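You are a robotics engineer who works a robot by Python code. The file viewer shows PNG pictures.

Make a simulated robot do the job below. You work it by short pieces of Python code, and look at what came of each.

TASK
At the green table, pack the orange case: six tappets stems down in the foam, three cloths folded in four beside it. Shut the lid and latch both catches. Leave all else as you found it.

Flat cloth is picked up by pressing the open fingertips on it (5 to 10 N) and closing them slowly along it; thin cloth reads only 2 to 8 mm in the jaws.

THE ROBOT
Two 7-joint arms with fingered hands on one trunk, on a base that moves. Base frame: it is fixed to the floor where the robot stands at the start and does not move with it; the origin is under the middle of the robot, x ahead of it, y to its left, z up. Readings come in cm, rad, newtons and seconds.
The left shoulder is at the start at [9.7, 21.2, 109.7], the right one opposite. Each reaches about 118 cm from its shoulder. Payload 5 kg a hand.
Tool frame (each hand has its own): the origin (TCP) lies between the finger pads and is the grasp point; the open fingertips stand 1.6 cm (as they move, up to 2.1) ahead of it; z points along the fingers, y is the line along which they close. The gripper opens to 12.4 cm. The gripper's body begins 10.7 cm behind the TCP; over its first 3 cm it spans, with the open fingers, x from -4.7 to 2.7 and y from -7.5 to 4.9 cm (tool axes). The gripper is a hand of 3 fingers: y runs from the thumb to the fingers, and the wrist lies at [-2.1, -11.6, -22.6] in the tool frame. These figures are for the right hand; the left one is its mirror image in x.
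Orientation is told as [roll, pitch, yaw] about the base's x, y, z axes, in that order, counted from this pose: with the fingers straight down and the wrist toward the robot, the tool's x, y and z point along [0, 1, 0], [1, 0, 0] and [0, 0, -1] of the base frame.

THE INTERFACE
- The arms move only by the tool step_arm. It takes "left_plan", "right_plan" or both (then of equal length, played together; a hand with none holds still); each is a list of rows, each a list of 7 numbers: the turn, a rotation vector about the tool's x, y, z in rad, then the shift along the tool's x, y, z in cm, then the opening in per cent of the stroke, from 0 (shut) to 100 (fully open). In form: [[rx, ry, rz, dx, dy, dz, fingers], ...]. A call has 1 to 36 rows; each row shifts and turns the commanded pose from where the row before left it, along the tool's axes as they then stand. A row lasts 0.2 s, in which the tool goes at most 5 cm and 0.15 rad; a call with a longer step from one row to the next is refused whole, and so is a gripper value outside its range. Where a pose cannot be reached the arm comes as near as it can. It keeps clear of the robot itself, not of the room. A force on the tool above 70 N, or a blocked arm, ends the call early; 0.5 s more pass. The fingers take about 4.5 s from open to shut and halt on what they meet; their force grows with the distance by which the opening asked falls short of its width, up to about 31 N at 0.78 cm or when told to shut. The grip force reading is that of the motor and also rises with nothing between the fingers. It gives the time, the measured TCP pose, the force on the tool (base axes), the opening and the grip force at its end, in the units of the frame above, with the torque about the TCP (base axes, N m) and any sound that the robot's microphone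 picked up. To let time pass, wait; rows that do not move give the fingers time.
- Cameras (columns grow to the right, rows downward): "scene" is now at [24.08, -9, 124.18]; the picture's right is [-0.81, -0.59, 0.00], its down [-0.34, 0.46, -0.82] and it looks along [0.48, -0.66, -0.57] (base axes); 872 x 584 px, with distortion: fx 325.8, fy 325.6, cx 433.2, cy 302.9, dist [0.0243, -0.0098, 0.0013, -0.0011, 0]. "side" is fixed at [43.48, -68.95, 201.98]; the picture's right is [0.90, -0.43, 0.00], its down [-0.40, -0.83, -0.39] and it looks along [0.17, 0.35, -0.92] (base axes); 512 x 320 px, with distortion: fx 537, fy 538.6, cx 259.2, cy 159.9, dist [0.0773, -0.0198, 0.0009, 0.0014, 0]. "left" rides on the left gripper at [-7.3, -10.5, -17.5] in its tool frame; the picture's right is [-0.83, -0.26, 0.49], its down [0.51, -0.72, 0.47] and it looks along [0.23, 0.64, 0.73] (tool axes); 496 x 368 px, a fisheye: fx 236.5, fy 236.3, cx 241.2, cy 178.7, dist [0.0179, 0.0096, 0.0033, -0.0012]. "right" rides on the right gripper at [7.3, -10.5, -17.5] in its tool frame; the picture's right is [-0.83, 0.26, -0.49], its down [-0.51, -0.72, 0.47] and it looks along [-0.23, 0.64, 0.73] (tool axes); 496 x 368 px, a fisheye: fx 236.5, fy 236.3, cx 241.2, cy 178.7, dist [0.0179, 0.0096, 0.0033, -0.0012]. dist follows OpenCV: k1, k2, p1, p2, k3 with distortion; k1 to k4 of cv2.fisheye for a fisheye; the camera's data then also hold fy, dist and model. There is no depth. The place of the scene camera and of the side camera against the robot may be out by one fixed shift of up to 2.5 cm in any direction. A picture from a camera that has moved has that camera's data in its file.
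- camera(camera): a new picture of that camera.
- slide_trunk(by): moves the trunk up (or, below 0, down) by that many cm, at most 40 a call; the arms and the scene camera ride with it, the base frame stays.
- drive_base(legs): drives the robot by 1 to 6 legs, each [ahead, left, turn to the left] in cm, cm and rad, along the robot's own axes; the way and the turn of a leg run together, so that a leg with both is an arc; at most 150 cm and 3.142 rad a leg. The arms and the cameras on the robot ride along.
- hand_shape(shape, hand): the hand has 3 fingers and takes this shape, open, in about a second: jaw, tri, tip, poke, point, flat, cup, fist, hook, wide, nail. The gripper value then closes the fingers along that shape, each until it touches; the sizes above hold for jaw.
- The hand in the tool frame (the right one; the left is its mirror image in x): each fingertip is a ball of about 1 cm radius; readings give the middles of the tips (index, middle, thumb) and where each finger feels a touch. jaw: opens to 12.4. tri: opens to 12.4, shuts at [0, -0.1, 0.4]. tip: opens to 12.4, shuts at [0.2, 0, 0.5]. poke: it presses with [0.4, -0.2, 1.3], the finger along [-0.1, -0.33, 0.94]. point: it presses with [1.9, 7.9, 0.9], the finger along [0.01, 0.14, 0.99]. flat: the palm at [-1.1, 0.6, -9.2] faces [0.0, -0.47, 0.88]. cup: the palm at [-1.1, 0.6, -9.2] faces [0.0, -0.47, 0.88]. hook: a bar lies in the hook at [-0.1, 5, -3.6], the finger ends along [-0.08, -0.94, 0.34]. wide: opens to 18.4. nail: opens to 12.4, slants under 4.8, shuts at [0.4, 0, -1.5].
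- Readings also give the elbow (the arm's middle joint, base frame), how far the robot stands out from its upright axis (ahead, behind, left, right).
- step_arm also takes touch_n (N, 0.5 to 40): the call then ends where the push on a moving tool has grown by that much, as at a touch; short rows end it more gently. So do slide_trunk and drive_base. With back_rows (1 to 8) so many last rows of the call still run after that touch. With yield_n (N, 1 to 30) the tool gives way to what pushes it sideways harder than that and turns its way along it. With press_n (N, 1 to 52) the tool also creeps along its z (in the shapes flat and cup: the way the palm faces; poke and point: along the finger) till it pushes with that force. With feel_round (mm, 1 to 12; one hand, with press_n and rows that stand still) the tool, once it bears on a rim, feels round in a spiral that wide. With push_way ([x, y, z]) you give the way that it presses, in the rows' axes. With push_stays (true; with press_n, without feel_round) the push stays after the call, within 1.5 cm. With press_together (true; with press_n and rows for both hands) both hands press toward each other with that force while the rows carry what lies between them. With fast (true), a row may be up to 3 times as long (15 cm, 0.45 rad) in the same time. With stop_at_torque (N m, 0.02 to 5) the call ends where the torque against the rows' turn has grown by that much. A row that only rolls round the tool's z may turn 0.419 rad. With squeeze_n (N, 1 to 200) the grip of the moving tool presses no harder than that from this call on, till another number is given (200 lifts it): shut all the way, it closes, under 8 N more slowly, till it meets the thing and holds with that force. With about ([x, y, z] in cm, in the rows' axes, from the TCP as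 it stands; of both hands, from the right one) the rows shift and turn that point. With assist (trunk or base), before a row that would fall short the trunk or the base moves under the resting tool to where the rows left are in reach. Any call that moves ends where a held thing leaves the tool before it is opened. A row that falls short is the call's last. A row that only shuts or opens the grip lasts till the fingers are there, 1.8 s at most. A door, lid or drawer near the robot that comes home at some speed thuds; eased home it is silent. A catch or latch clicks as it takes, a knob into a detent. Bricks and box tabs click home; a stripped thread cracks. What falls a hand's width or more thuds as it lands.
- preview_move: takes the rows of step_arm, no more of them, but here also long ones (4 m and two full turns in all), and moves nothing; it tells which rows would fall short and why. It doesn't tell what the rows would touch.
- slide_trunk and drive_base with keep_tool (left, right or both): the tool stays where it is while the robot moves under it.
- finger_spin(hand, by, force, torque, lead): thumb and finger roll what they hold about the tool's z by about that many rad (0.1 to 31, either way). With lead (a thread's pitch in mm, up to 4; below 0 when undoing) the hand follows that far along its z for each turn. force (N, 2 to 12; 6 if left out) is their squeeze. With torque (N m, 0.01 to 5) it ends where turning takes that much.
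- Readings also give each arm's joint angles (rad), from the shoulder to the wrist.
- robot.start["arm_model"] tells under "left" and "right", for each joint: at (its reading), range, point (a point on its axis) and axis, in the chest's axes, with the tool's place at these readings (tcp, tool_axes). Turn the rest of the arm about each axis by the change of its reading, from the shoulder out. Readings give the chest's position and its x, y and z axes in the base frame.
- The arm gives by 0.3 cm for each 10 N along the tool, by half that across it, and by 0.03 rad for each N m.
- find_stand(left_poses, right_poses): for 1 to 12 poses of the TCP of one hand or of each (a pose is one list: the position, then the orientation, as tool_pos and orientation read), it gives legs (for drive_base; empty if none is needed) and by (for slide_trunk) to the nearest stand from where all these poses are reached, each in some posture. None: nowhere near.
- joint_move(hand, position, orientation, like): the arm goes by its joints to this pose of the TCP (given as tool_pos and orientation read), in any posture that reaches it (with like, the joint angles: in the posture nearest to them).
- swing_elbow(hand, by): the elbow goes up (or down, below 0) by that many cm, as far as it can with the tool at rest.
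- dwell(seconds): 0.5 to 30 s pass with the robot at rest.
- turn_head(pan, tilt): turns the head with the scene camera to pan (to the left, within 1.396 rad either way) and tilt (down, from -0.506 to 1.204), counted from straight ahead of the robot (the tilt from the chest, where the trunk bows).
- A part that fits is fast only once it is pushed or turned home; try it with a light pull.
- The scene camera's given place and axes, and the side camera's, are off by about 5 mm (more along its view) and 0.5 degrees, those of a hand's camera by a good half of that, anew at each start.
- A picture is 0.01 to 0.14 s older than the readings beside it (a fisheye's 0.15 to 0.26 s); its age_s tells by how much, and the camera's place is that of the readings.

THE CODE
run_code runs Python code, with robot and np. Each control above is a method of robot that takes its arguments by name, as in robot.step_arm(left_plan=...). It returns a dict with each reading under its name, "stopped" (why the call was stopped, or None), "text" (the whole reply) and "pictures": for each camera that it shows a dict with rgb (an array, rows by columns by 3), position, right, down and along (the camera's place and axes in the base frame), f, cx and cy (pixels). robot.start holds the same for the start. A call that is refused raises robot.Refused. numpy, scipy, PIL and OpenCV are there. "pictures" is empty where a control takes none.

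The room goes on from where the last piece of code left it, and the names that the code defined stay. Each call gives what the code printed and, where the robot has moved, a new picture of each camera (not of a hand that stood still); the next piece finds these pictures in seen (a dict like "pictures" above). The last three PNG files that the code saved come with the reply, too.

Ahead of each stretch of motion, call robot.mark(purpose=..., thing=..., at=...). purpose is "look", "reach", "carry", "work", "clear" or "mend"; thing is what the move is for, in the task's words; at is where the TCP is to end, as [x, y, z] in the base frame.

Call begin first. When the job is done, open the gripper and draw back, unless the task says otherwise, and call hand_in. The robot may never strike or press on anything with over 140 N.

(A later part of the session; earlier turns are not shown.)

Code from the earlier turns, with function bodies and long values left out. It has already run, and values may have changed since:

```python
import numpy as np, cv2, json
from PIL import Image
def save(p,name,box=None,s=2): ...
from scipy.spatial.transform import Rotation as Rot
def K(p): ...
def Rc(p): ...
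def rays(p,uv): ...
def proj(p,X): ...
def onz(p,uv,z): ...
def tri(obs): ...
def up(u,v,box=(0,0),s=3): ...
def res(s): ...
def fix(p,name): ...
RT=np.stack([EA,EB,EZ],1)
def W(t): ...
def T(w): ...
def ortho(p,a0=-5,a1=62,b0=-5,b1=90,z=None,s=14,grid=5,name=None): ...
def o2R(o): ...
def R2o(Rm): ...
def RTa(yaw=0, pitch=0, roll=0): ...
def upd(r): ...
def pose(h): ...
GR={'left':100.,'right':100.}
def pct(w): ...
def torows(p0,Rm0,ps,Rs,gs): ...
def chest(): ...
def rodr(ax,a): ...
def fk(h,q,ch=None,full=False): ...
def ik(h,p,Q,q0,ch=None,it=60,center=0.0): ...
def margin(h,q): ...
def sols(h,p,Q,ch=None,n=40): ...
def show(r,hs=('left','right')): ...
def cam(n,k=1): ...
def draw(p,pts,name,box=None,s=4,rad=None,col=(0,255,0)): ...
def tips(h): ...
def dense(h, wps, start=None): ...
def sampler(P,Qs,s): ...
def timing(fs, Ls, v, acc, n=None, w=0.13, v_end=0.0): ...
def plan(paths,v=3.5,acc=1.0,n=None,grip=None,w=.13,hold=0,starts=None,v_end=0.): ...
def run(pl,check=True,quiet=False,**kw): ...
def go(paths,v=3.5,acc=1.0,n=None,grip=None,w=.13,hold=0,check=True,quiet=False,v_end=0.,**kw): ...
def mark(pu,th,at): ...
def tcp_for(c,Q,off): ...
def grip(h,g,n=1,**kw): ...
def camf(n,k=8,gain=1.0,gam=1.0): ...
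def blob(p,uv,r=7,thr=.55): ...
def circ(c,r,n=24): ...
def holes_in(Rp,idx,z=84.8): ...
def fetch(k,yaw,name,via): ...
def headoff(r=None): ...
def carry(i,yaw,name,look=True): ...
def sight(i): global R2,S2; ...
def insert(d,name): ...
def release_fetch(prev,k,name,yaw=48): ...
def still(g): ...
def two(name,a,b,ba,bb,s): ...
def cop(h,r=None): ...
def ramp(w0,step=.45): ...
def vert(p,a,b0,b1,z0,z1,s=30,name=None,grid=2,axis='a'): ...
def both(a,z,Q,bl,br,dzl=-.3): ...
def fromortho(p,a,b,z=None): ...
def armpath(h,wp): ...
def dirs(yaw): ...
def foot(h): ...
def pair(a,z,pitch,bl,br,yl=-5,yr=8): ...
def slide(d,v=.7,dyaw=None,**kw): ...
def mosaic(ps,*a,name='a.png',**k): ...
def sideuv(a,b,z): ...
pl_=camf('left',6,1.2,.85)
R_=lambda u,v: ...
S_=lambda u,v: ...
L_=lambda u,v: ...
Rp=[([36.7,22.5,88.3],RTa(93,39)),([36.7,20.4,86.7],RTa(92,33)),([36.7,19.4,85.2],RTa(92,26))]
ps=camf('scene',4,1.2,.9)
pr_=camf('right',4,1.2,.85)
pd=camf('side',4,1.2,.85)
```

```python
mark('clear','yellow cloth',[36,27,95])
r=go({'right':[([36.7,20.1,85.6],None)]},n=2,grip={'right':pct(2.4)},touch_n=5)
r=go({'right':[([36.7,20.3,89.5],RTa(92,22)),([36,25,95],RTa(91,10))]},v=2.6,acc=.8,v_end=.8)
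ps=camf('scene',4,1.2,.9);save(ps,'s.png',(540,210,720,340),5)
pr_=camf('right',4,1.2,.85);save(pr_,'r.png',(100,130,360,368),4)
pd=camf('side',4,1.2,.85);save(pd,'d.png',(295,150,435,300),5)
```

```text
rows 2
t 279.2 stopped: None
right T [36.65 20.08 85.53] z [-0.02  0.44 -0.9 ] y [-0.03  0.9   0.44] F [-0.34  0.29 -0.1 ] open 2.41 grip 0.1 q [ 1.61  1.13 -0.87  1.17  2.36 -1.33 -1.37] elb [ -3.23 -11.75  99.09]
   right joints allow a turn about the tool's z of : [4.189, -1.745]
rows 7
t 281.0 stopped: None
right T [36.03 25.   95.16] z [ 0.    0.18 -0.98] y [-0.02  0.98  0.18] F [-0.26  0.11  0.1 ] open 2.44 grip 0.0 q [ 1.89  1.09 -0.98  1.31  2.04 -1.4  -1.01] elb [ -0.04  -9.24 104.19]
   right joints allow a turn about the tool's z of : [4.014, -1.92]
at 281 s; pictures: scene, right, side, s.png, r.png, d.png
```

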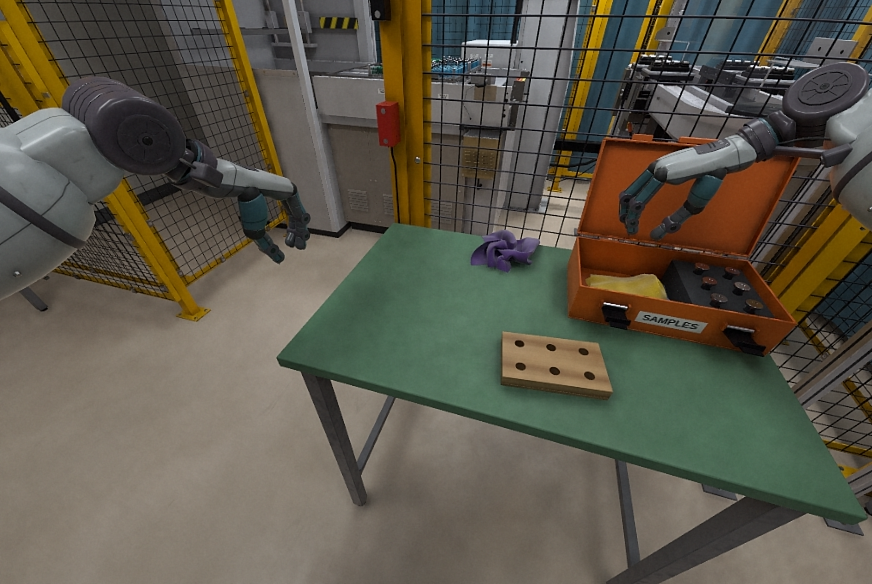

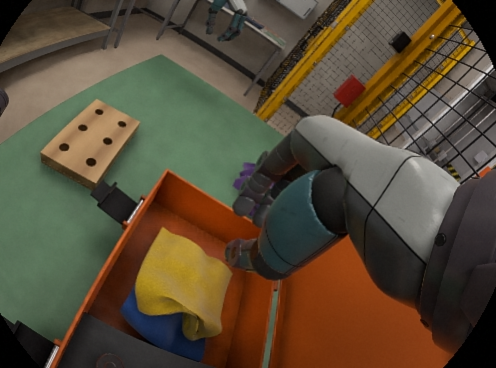

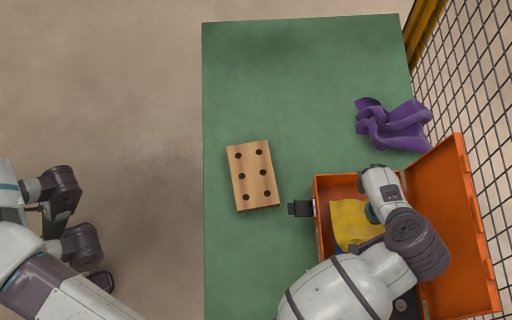

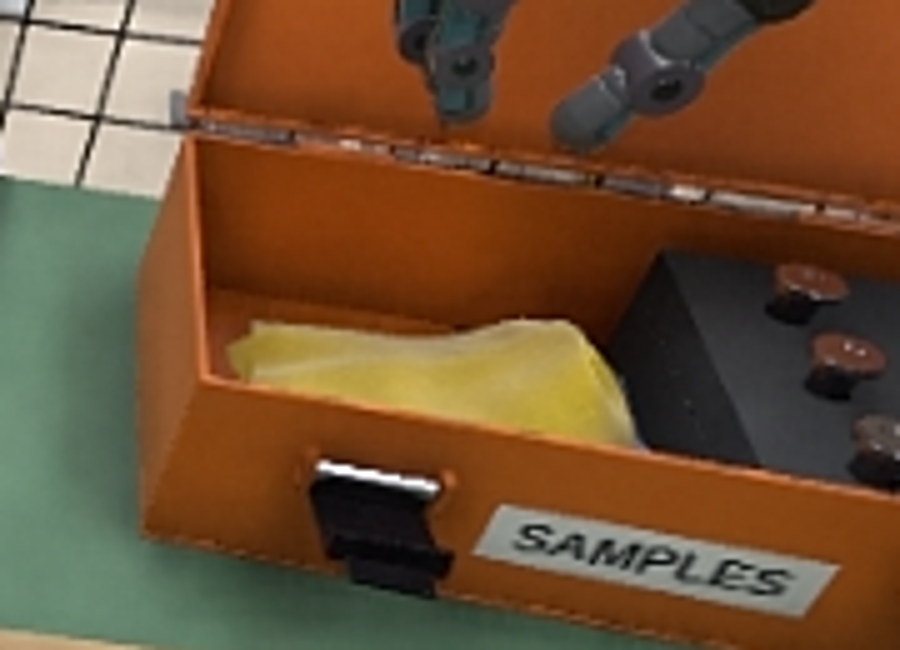

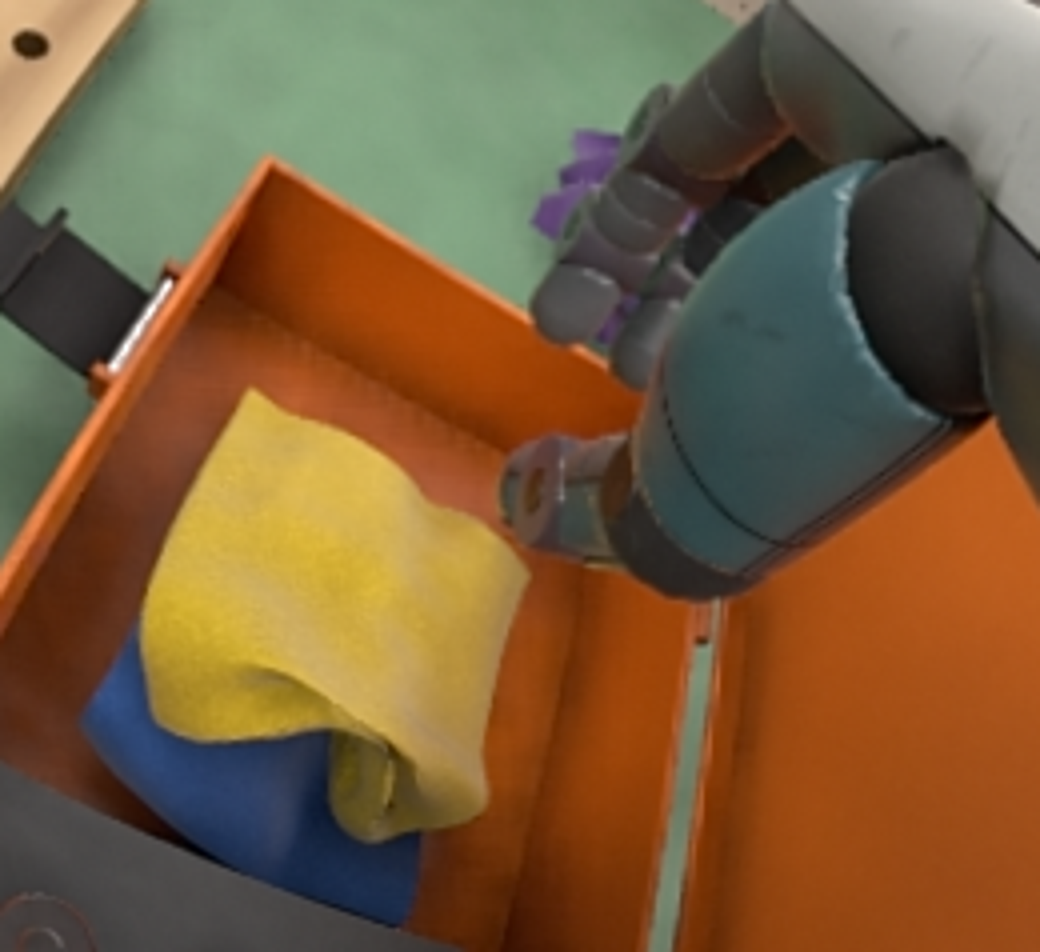

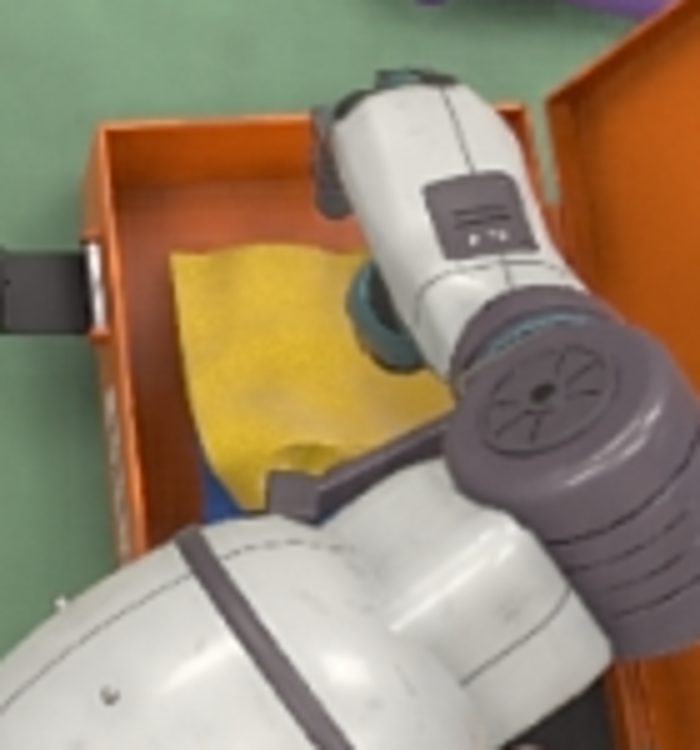

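```python
mark('work','yellow cloth: press the fold flat',[37.2,21.6,82.2])
r=go({'right':[([39.2,21.8,88.5],RTa(90,3)),([39.0,21.6,85.8],RTa(90,1))]},v=2.2,acc=.7,v_end=.6)
r=go({'right':[([37.9,21.6,83.6],RTa(90,0)),([37.2,21.6,82.3],RTa(90,0)),([37.1,21.6,81.0],RTa(90,0))]},v=.6,acc=.4,touch_n=6)
ps=camf('scene',4,1.2,.9);save(ps,'s.png',(540,210,720,340),5)
pr_=camf('right',4,1.2,.85);save(pr_,'r.png',(100,130,360,368),4)
```

```text
rows 8
t 283.0 stopped: None
right T [38.98 21.55 85.64] z [-0.    0.02 -1.  ] y [-0.    1.    0.02] F [-0.38  0.38  0.  ] open 2.44 grip 0.0 q [ 1.85  1.04 -1.05  1.2   1.92 -1.4  -1.09] elb [  0.72  -7.71 102.49]
   right joints allow a turn about the tool's z of : [4.014, -1.745]
rows 10
t 285.7 stopped: None
right T [37.09 21.6  81.15] z [-0.01 -0.   -1.  ] y [ 0.  1. -0.] F [-0.38  0.38  2.1 ] open 2.22 grip 0.2 q [ 1.77  1.07 -1.05  1.27  1.9  -1.33 -1.09] elb [ -0.57  -9.   100.88]
   right joints allow a turn about the tool's z of : [3.84, -1.92]
at 286 s; pictures: scene, right, side, s.png, r.png
```

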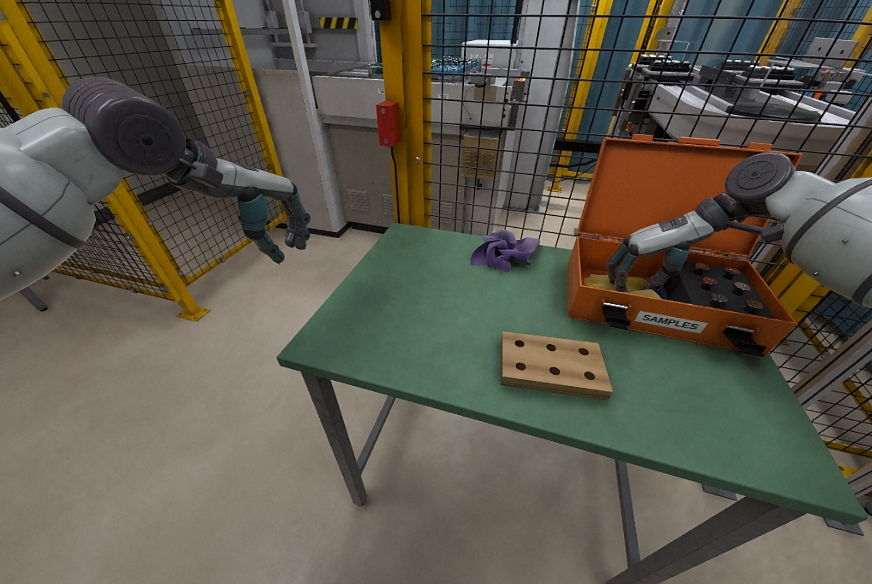

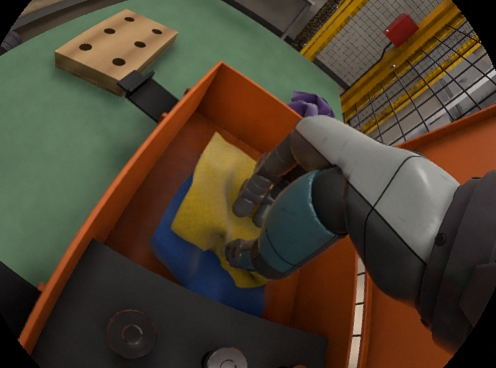

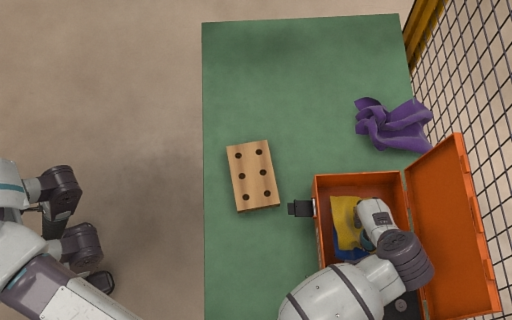

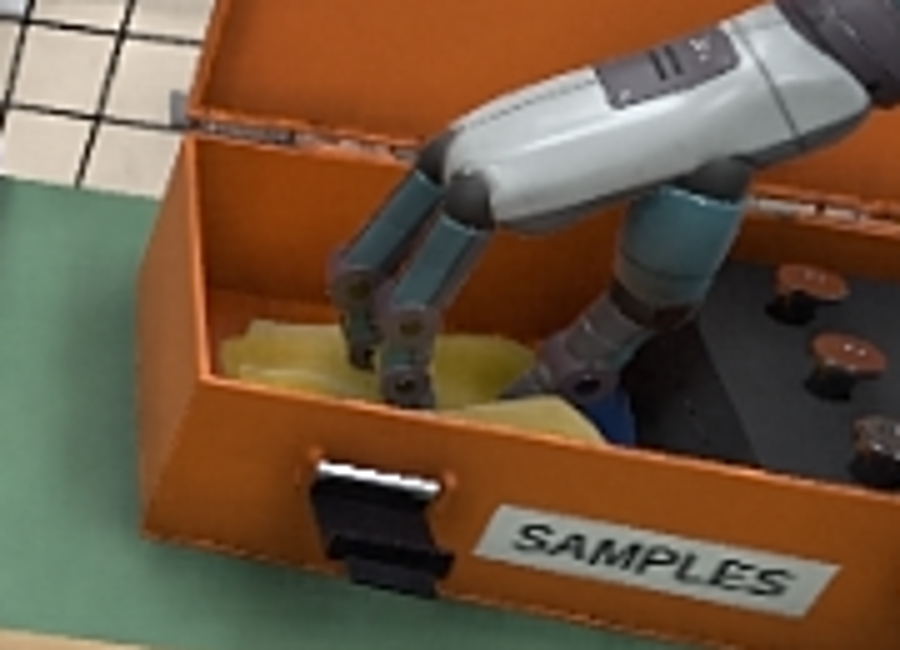

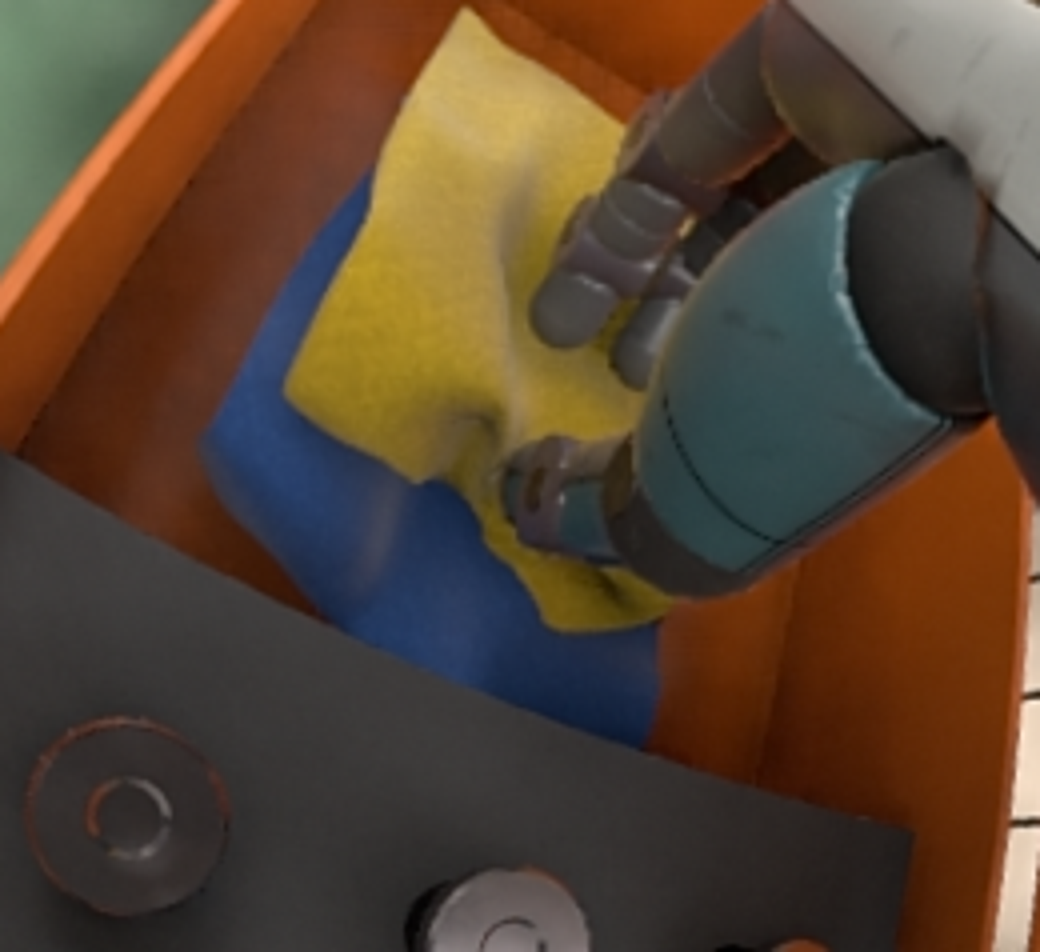

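```python
pd=camf('side',12,1.5,.8);ps=camf('scene',12,1.5,.8);pl_=camf('left',12,1.5,.8)
ortho(pd,35,62,37,64,z=79.5,s=36,grid=2,name='o.png')
save(ps,'s.png',(460,220,550,280),12)
save(pl_,'l.png',(285,25,365,90),12)
```

```text
at 286 s; pictures: o.png, s.png, l.png
```

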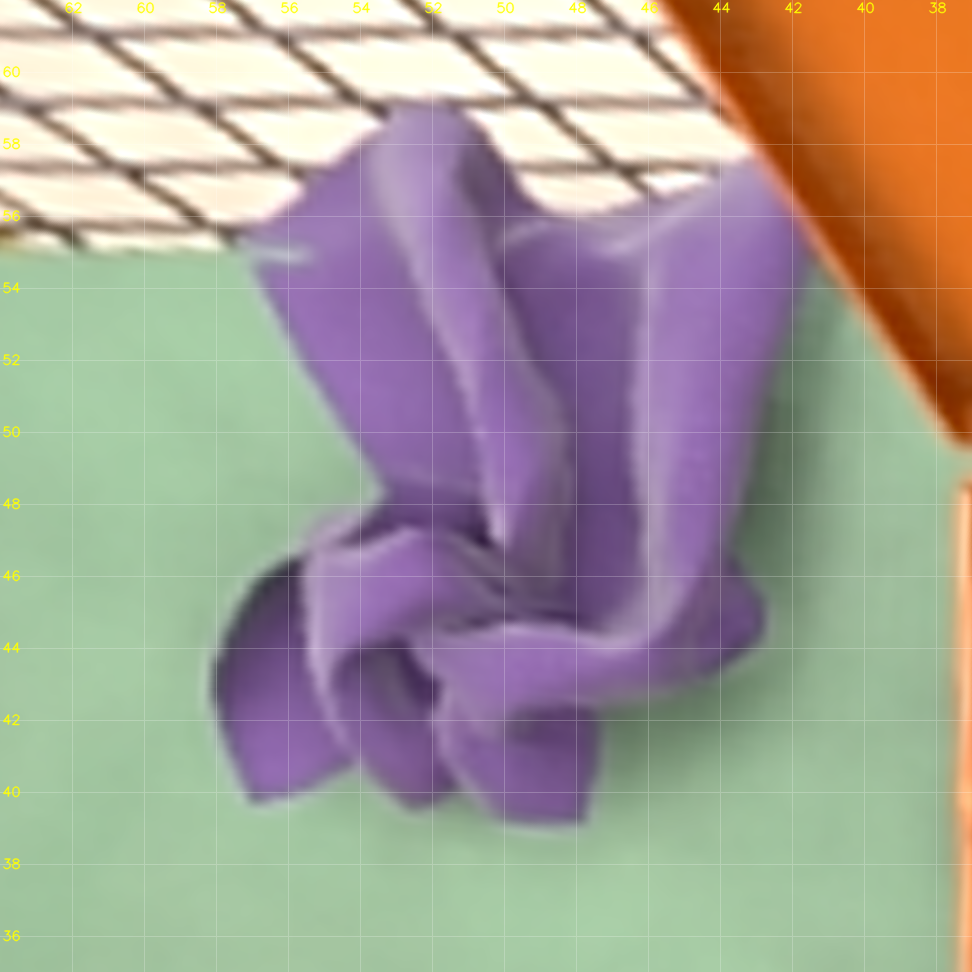

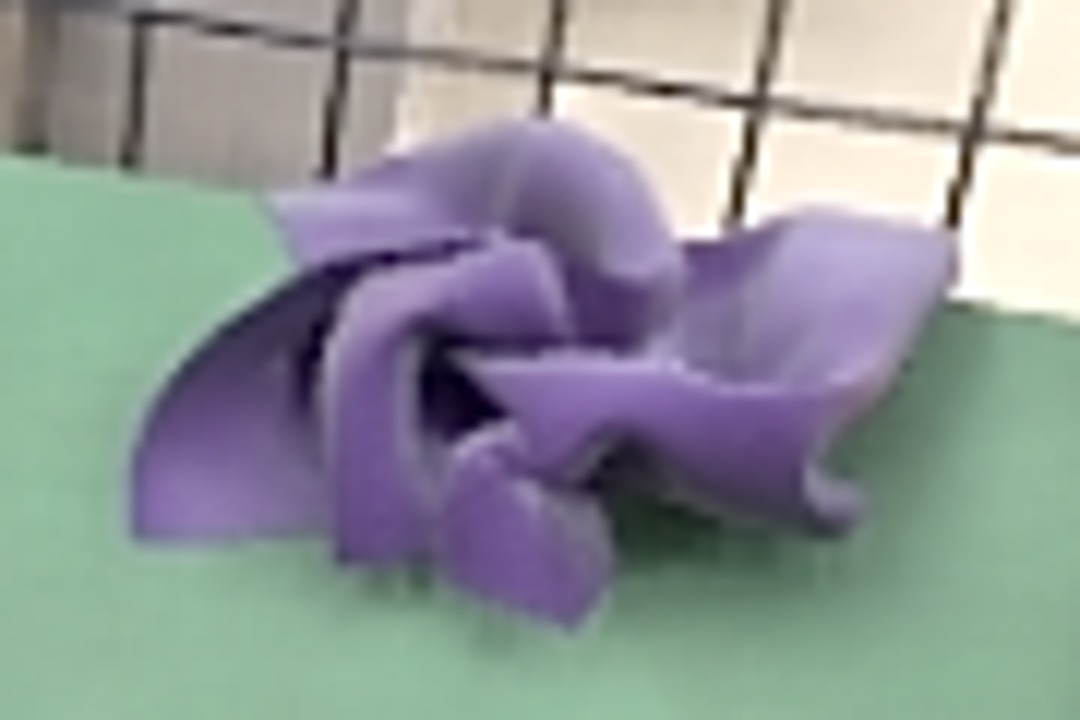

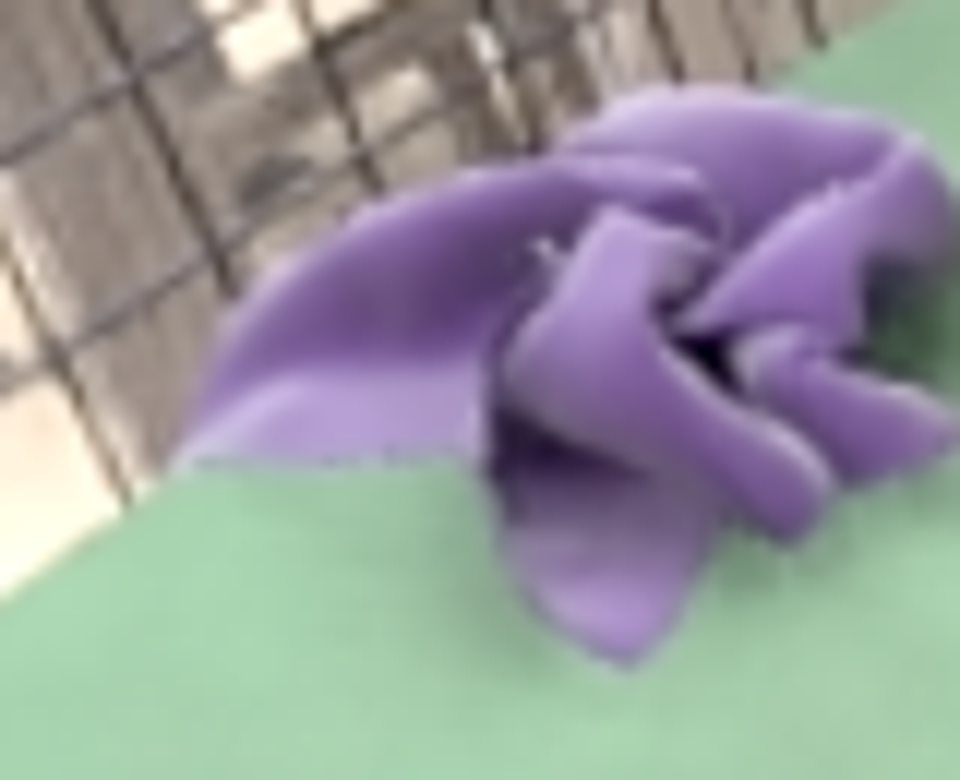

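```python
def handpts(h,p,Q,w=0):
    s=1 if h=='right' else -1;k=w/2
    ch=[[(0.8,1+k,.5,1),(0.9,2.4+k*.9,-1.4,1.2),(1.0,4.2+k*.6,-4.7,1.3),(1.2,3.4,-10.5,1.7),(-1,-5,-17,3.5),(-2.1,-11.6,-22.6,5.5)],
        [(-1.6,1+k,.5,1),(-1.7,2.4+k*.9,-1.4,1.2),(-1.9,4.2+k*.6,-4.7,1.3),(-2.1,3.4,-10.5,1.7),(-1,-5,-17,3.5)],
        [(0,-1.1-k,.4,1),(0,-2.7-k*.8,-1.4,1.2),(0,-5-k*.4,-5,1.6),(-.3,-5,-10.5,2.2)],
        [(0,-9,-20,1.5),(7.3,-10.5,-17.5,1),(7.3,-11,-18.5,2.3)]]
    out=[]
    for c in ch:
        c=np.array(c,float)
        for i in range(len(c)-1):
            for t in np.linspace(0,1,7): out.append(c[i]*(1-t)+c[i+1]*t)
    o=np.array(out);o[:,0]*=s
    return np.array(p)+o[:,:3]@(RT.T@Q).T,o[:,3]
def hgap(L,R,wl=0,wr=0):
    A,ra=handpts('left',*L,wl);B,rb=handpts('right',*R,wr)
    D=np.linalg.norm(A[:,None]-B[None],axis=2)-ra[:,None]-rb[None];i,j=np.unravel_index(D.argmin(),D.shape);return round(D.min(),2),A[i],B[j]
TH_=np.array([0,-1.1,.4])
def onthumb(a,b,z,Q): return (np.array([a,b,z])-RT.T@Q@TH_,Q)
for yl,pl,rl,yr,pr,rr in [(-45,30,0,25,12,0),(-45,30,0,25,15,12),(-45,30,0,25,15,-12),(-45,32,-10,30,22,8),(-45,32,10,30,22,-8),(-35,25,-10,30,22,10)]:
    L=onthumb(41.3,56.4,79.5,RTa(yl,pl,rl));R=onthumb(40.4,48.9,79.5,RTa(yr,pr,rr))
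    print((yl,pl,rl,yr,pr,rr),hgap(L,R))
```

```text
(-45, 30, 0, 25, 12, 0) (np.float64(0.46), array([42.04, 54.25, 86.57]), array([43.4 , 51.44, 86.51]))
(-45, 30, 0, 25, 15, 12) (np.float64(1.37), array([42.17, 54.26, 82.81]), array([42.79, 50.57, 82.29]))
(-45, 30, 0, 25, 15, -12) (np.float64(-0.85), array([42.04, 54.25, 86.57]), array([42.19, 52.5 , 87.23]))
(-45, 32, -10, 30, 22, 8) (np.float64(1.5), array([42.27, 54.62, 82.99]), array([42.36, 50.7 , 83.2 ]))
(-45, 32, 10, 30, 22, -8) (np.float64(-0.68), array([41.34, 53.72, 86.42]), array([41.71, 51.81, 86.87]))
(-35, 25, -10, 30, 22, 10) (np.float64(1.57), array([42.9 , 54.58, 82.73]), array([42.3 , 50.66, 82.6 ]))
at 286 s; pictures: none, as the robot has not moved
```

```python
Rp=[([37.0,22,88],RTa(90,2)),([36,28,94],RTa(80,6,2)),([35.5,40,93.5],RTa(50,14,7)),([37.5,46.5,86.5],RTa(28,20,10))]
Lp=[([15,85,93],RTa(-12,6,-1)),([22,78,92.5],RTa(-22,13,-4)),([32,68,90],RTa(-35,22,-8)),([38.5,60.5,86.5],RTa(-42,28,-10))]
armpath('right',Rp);armpath('left',Lp)
mark('reach','purple cloth',[37.5,46.5,86.5])
r=go({'left':Lp,'right':Rp},v=3.2,acc=.8,grip={'right':lambda u:pct(2.4) if u<.3 else 0,'left':lambda u:pct(2.6) if u<.3 else 0},squeeze_n=12)
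pl_=camf('left',6,1.3,.8); pr_=camf('right',6,1.3,.8);pd=camf('side',6,1.2,.9)
two('h.png',pl_,pr_,(200,60,460,300),(40,60,300,300),3)
save(pd,'d.png',(295,80,435,300),5)
```

```text
[37. 22. 88.] [ 1.84  1.09 -1.02  1.28  1.93 -1.4  -1.04] 0.0 elb [ -0.29  -9.26 102.92] wrist [ 39.13   9.64 110.14]
[36 28 94] [ 1.89  1.08 -1.01  1.39  1.91 -1.3  -0.74] 0.0 elb [  0.11  -8.98 104.13] wrist [ 36.46  13.83 115.14]
[35.5 40.  93.5] [ 1.89  1.08 -1.11  1.67  1.5  -0.88  0.08] 0.0 elb [  0.18  -8.78 103.67] wrist [ 28.56  24.16 112.16]
[37.5 46.5 86.5] [ 1.8   0.99 -1.19  1.76  0.81 -0.79  0.88] 0.0 elb [ 1.64 -5.48 99.9 ] wrist [ 24.12  32.57 103.06]
[15 85 93] [ 1.88  0.88 -1.04  1.73  1.3  -1.14  0.18] 0.0 elb [-38.61 102.73 101.35] wrist [  1.96  90.36 114.18]
[22.  78.  92.5] [ 1.86  0.73 -1.03  1.6   1.4  -1.01 -0.01] 0.001 elb [-32.49  99.48  98.99] wrist [  8.26  87.54 111.67]
[32 68 90] [ 1.83  0.45 -0.99  1.28  1.64 -0.93 -0.43] 0.0 elb [-22.82  91.36  95.67] wrist [ 19.46  83.2  106.1 ]
[38.5 60.5 86.5] [ 1.81  0.22 -0.93  0.96  1.79 -0.94 -0.77] 0.0 elb [-16.36  82.62  94.01] wrist [ 27.31  78.68 100.35]
rows 18
t 290.0 stopped: None
left T [38.58 60.48 86.42] z [ 0.23 -0.44 -0.87] y [ 0.66 -0.59  0.47] F [-0.09 -0.04 -0.4 ] open 0.0 grip 3.4 q [ 1.8   0.21 -0.89  0.95  1.75 -0.96 -0.77] elb [-16.28  82.04  93.5 ]
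right T [37.52 46.5  86.55] z [ 0.22  0.32 -0.92] y [0.83 0.44 0.35] F [-0.42  0.48 -0.4 ] open 0.0 grip 2.8 q [ 1.77  0.98 -1.15  1.76  0.8  -0.8   0.86] elb [ 1.46 -5.34 99.  ]
   left joints allow a turn about the tool's z of : [0.524, -2.793]
   right joints allow a turn about the tool's z of : [2.443, -3.316]
at 291 s; pictures: scene, right, left, side, h.png, d.png
```

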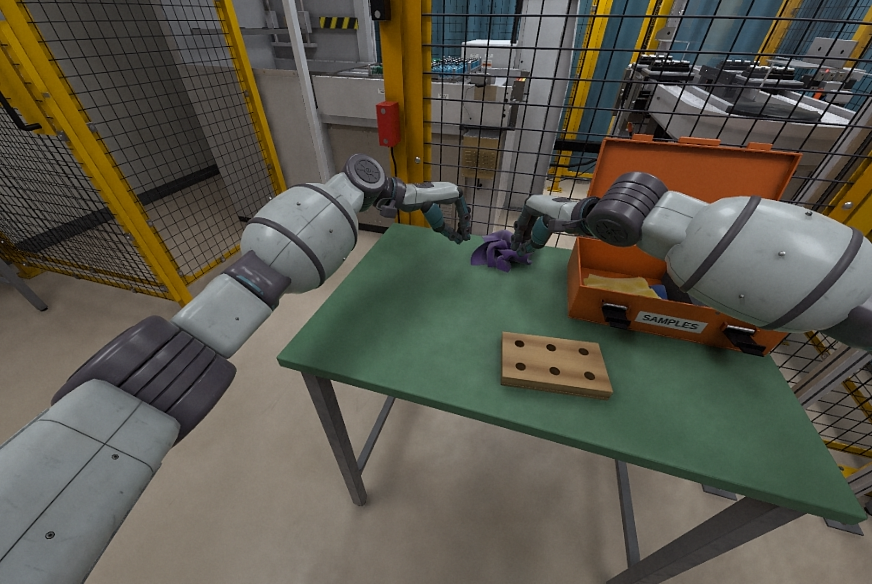

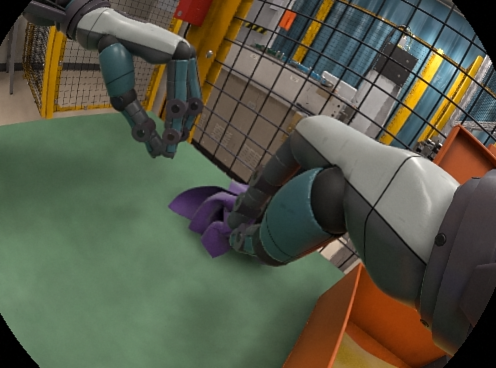

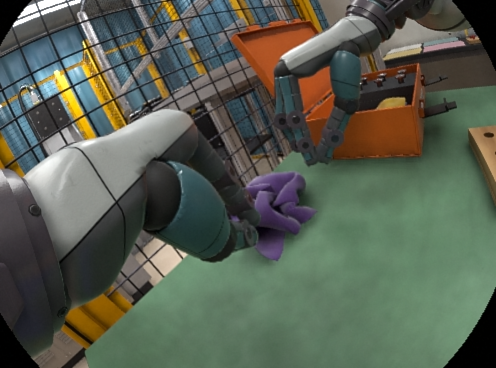

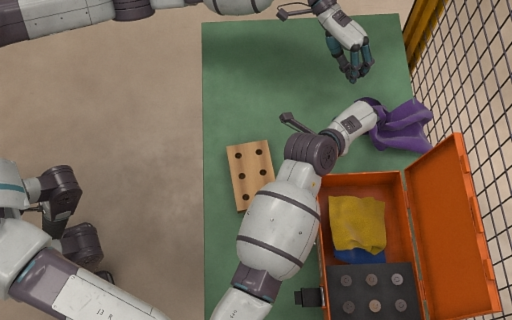

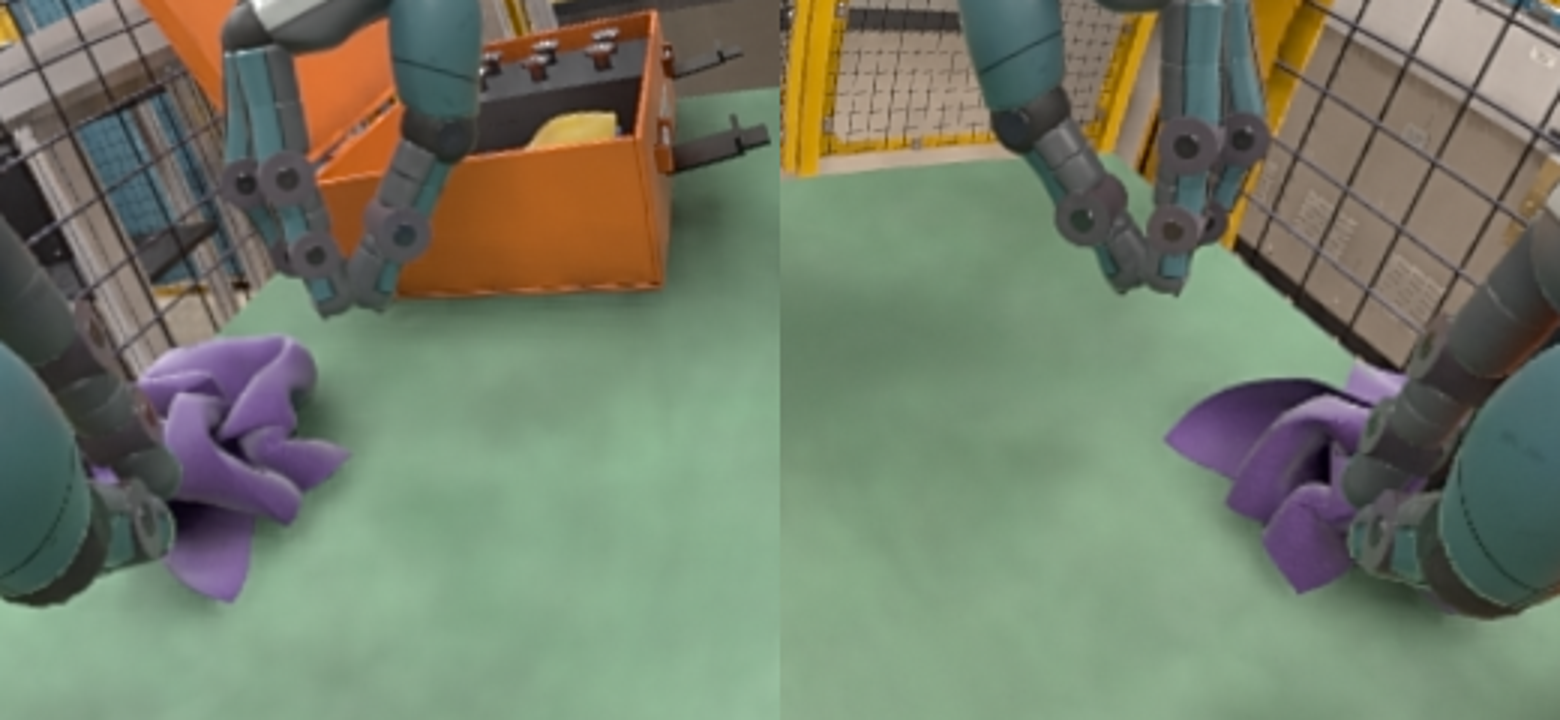

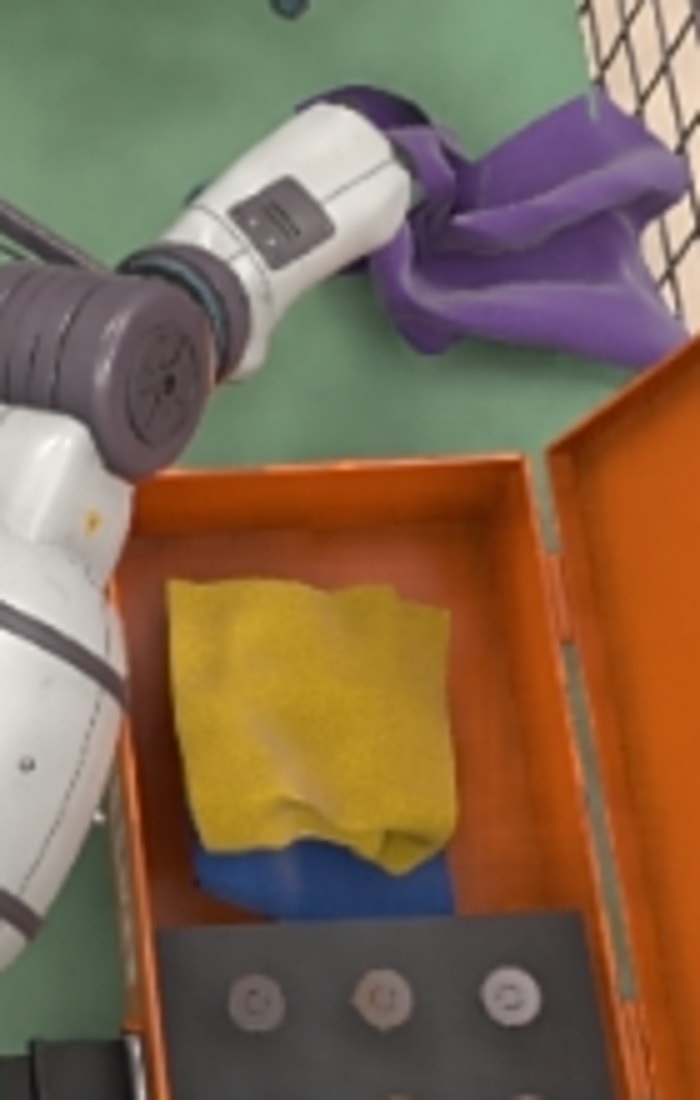

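```python
Pc1=camf('left',12,1.3,.8)
L_=lambda u,v:(pl_,up(u,v,(200,60),3));R_=lambda u,v:(pr_,up(u-780,v,(40,60),3))
for n,o in dict(C1=[L_(232,601),R_(1165,440)],C2=[L_(351,455),R_(1300,594)],F=[L_(292,525),R_(1227,503)],crest=[L_(250,440),R_(1310,487)],c2b=[L_(300,490),R_(1263,538)]).items():
    X,e=tri(o);print(n,T(X),e)
A=ortho(pl_,36,50,43,61,z=79,s=40,grid=2);B=ortho(pr_,36,50,43,61,z=79,s=40,grid=2);Image.fromarray(np.hstack([A,B])).save('h.png')
```

```text
C1 [39.99 57.59 78.01] [array([-0.7, -0.5]), array([-0.5,  0.5])]
C2 [39.43 48.24 77.84] [array([-0.3, -0.2]), array([-0.3,  0.3])]
F [39.77 53.23 78.19] [array([-1. , -0.7]), array([-0.9,  0.9])]
crest [42.13 51.03 80.56] [array([1.5, 1.1]), array([ 1.2, -1.5])]
c2b [40.35 51.16 78.  ] [array([0.9, 0.6]), array([ 0.8, -0.9])]
at 294 s; pictures: h.png
```

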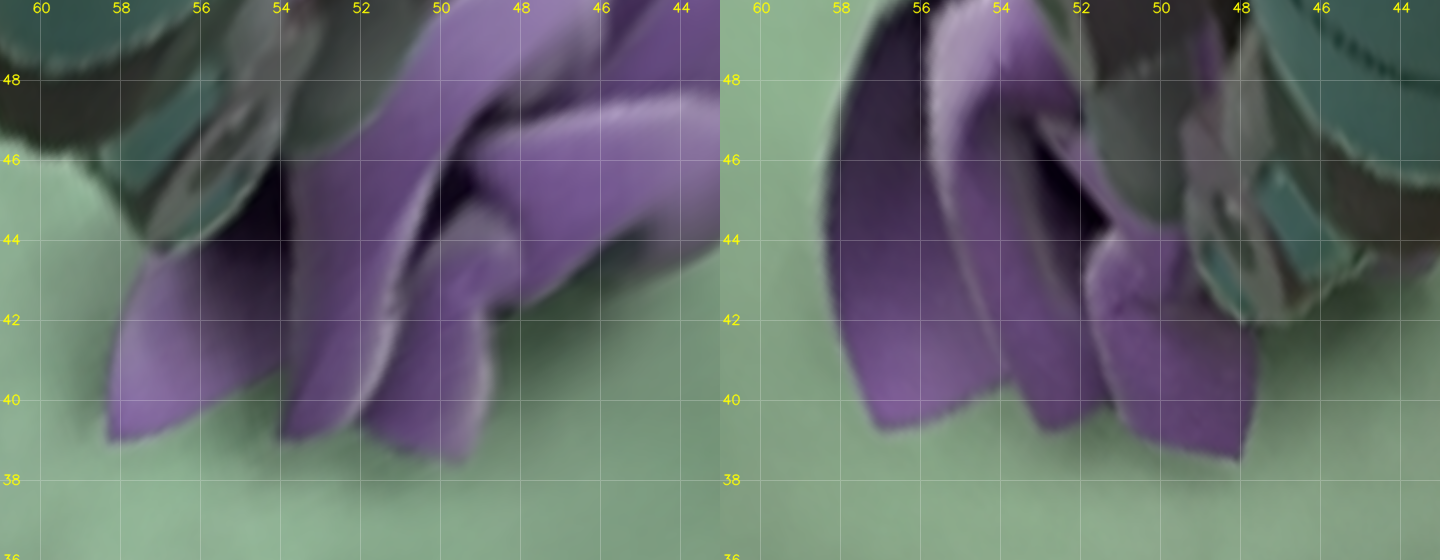

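```python
QL=RTa(-42,28,-10);QR=RTa(28,20,10)
L=onthumb(41.2,56.9,79.55,QL);R=onthumb(40.5,49.1,79.75,QR);print(L[0],R[0],hgap(L,R))
L1=(L[0]+[-.9,1.2,2.5],QL);R1=(R[0]+[-.9,-.5,2.5],QR)
mark('reach','purple cloth',R[0])
r=go({'left':[L1,L],'right':[R1,R]},v=1.5,acc=.5,touch_n=3)
r=robot.step_arm(left_plan=[still(0)]*4,right_plan=[still(0)]*4,press_n=6);show(r)
print(T(tips('left')),T(tips('right')))
pl_=camf('left',3,1.3,.8); pr_=camf('right',3,1.3,.8)
two('h.png',pl_,pr_,(200,90,420,300),(90,90,310,300),3.5)
```

```text
[41.83 56.43 80.41] [41.33 49.46 80.5 ] (np.float64(1.77), array([42.44, 55.01, 82.9 ]), array([42.55, 50.84, 82.76]))
rows 9
t 298.1 stopped: None
left T [41.75 56.53 80.41] z [ 0.23 -0.44 -0.87] y [ 0.66 -0.59  0.47] F [-0.29 -0.34  0.  ] open 0.0 grip 12.0 q [ 1.78  0.09 -0.9   0.76  1.77 -0.92 -0.91] elb [-13.75  76.7   92.7 ]
right T [41.31 49.52 80.48] z [ 0.22  0.31 -0.92] y [0.83 0.44 0.35] F [-0.28  0.42 -0.3 ] open 0.0 grip 12.2 q [ 1.74  0.87 -1.18  1.6   0.75 -0.71  0.83] elb [ 3.07 -1.11 96.29]
   left joints allow a turn about the tool's z of : [0.349, -2.618]
   right joints allow a turn about the tool's z of : [2.618, -0.349]
t 299.5 stopped: None
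left T [41.94 56.03 79.71] z [ 0.23 -0.44 -0.87] y [ 0.66 -0.59  0.47] F [-0.65  0.27  2.4 ] open 0.0 grip 11.9 q [ 1.78  0.07 -0.9   0.74  1.77 -0.91 -0.93] elb [-13.44  75.99  92.61]
right T [41.45 49.74 79.98] z [ 0.22  0.31 -0.92] y [0.83 0.44 0.35] F [-0.02 -0.22  4.8 ] open 0.0 grip 11.9 q [ 1.73  0.87 -1.18  1.59  0.74 -0.7   0.84] elb [ 3.13 -0.76 95.9 ]
   left_mean force : [0.02, 0.38, 0.56]
   right_mean force : [-0.44, 0.11, 2.29]
   left joints allow a turn about the tool's z of : [0.175, -2.618]
   right joints allow a turn about the tool's z of : [2.618, -0.349]
[[41.84 54.92 79.61]
 [43.38 56.76 79.31]
 [41.66 56.35 79.12]] [[41.57 50.82 79.73]
 [42.48 48.72 79.6 ]
 [40.98 49.48 79.51]]
at 300 s; pictures: scene, right, left, side, h.png
```

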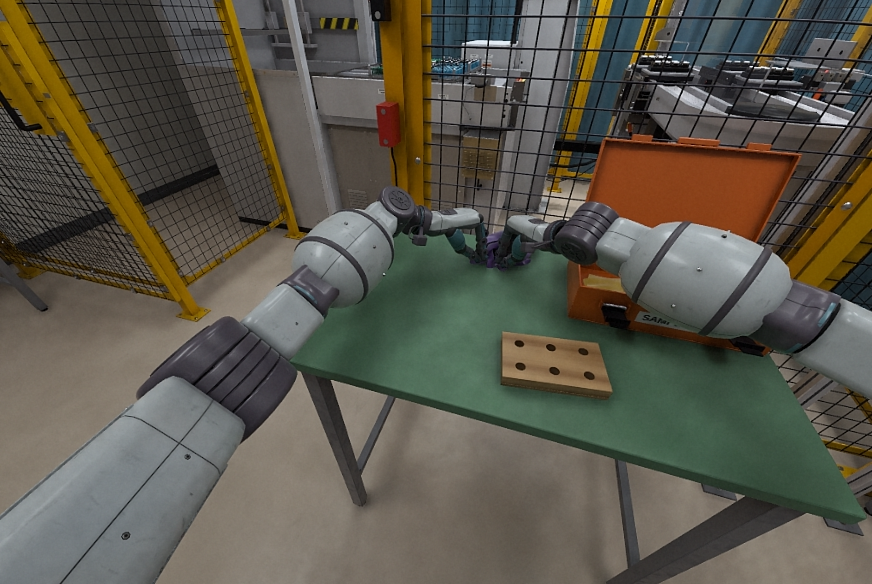

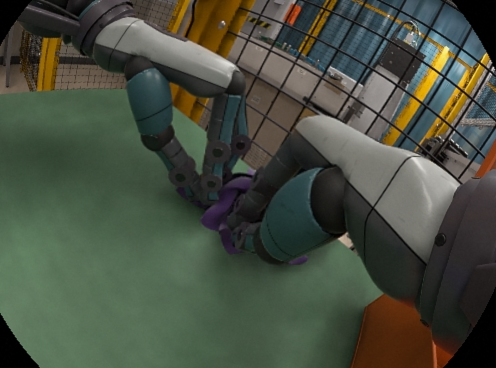

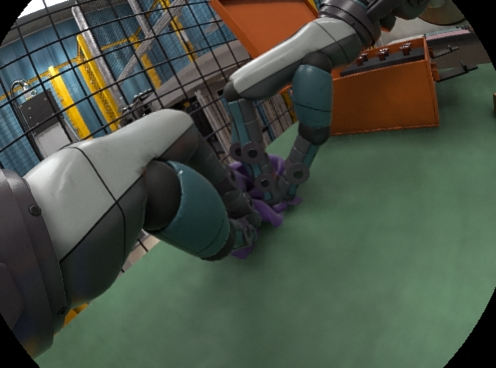

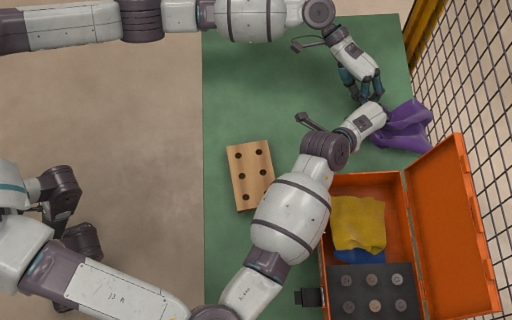

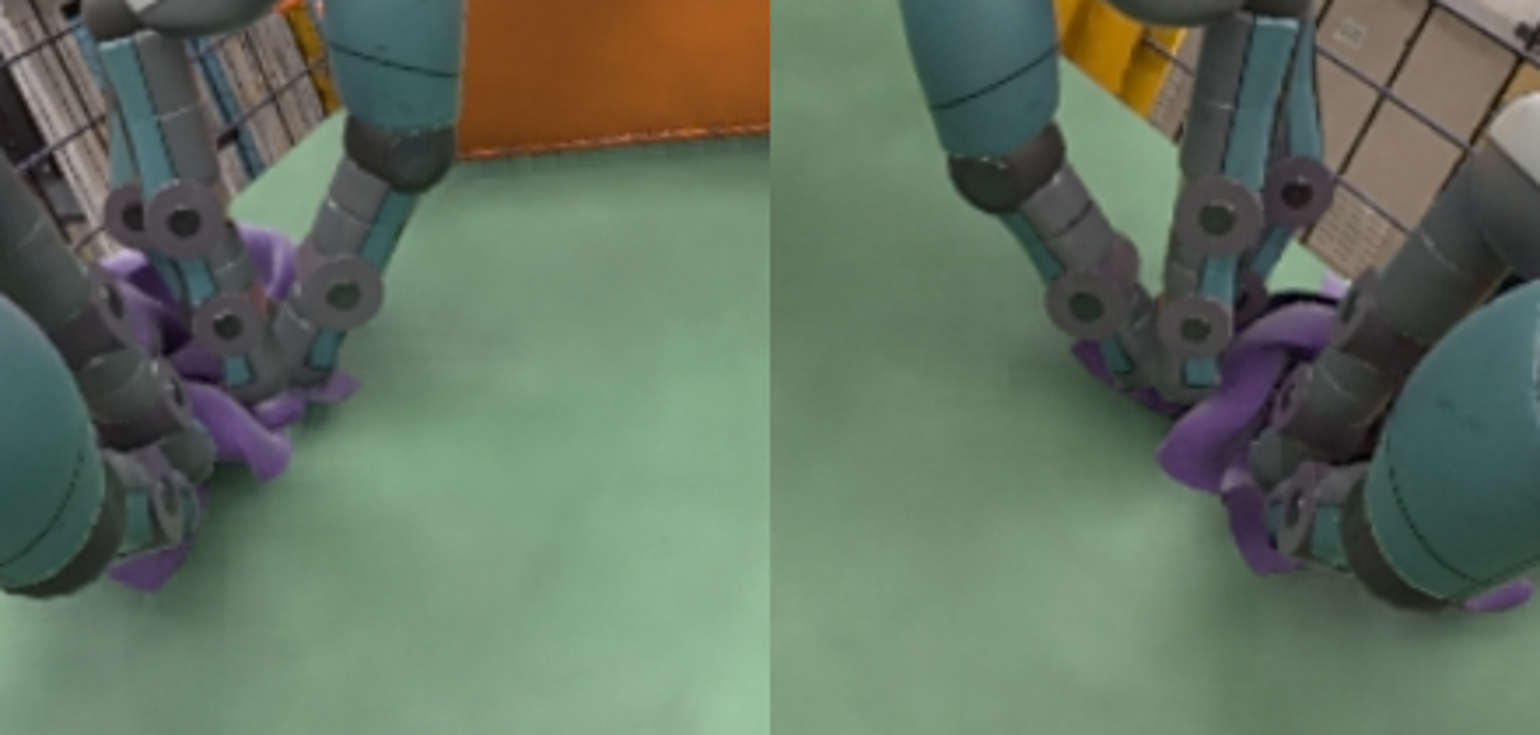

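```python
mark('work','purple cloth: spread it',[32,50.5,80])
def slide2(d,v=1.2,pre=1,dyaw=None,press_n=6,**kw):
    paths={}
    for h in d:
        p,Q=pose(h);Q2=Rot.from_euler('z',np.radians((dyaw or {}).get(h,0))).as_matrix()@Q
        ds=d[h] if isinstance(d[h],list) else [d[h]]
        paths[h]=[(T(p)+[x[0],x[1],0],(Rot.from_euler('z',np.radians((dyaw or {}).get(h,0))*(i+1)/len(ds)).as_matrix()@Q)) for i,x in enumerate(ds)]
    pl=plan(paths,v=v,acc=.4)
    for k in pl: pl[k]=[still(GR[k[:-5]])]*pre+list(pl[k])
    return run(pl,press_n=press_n,**kw)
r=slide2({'left':(-9,10),'right':(-9,.7)},v=1.2)
pl_=camf('left',3,1.3,.8); pr_=camf('right',3,1.3,.8);pd=camf('side',4,1.4,.8)
two('h.png',pl_,pr_,(200,60,460,300),(60,60,320,300),3)
ortho(pd,22,60,36,76,z=79.5,s=22,grid=2,name='o.png');
```

```text
rows 15
t 302.9 stopped: None
left T [33.51 65.   79.35] z [ 0.24 -0.44 -0.86] y [ 0.65 -0.59  0.48] F [ 3.77 -5.15 21.5 ] open 0.0 grip 12.1 q [ 1.65  0.32 -0.84  1.08  1.76 -0.95 -0.85] elb [-21.65  85.34  87.69]
right T [32.63 50.44 79.89] z [ 0.23  0.31 -0.92] y [0.83 0.44 0.35] F [2.26 0.29 9.6 ] open 0.0 grip 12.3 q [ 1.63  0.92 -1.12  1.83  0.57 -0.83  1.01] elb [ 0.86 -3.65 94.09]
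   left_touch : [None, [1.65, 0.18, 1.14], None]
   left joints allow a turn about the tool's z of : [0.873, -3.316]
   right joints allow a turn about the tool's z of : [2.269, -0.524]
at 303 s; pictures: scene, right, left, side, h.png, o.png
```

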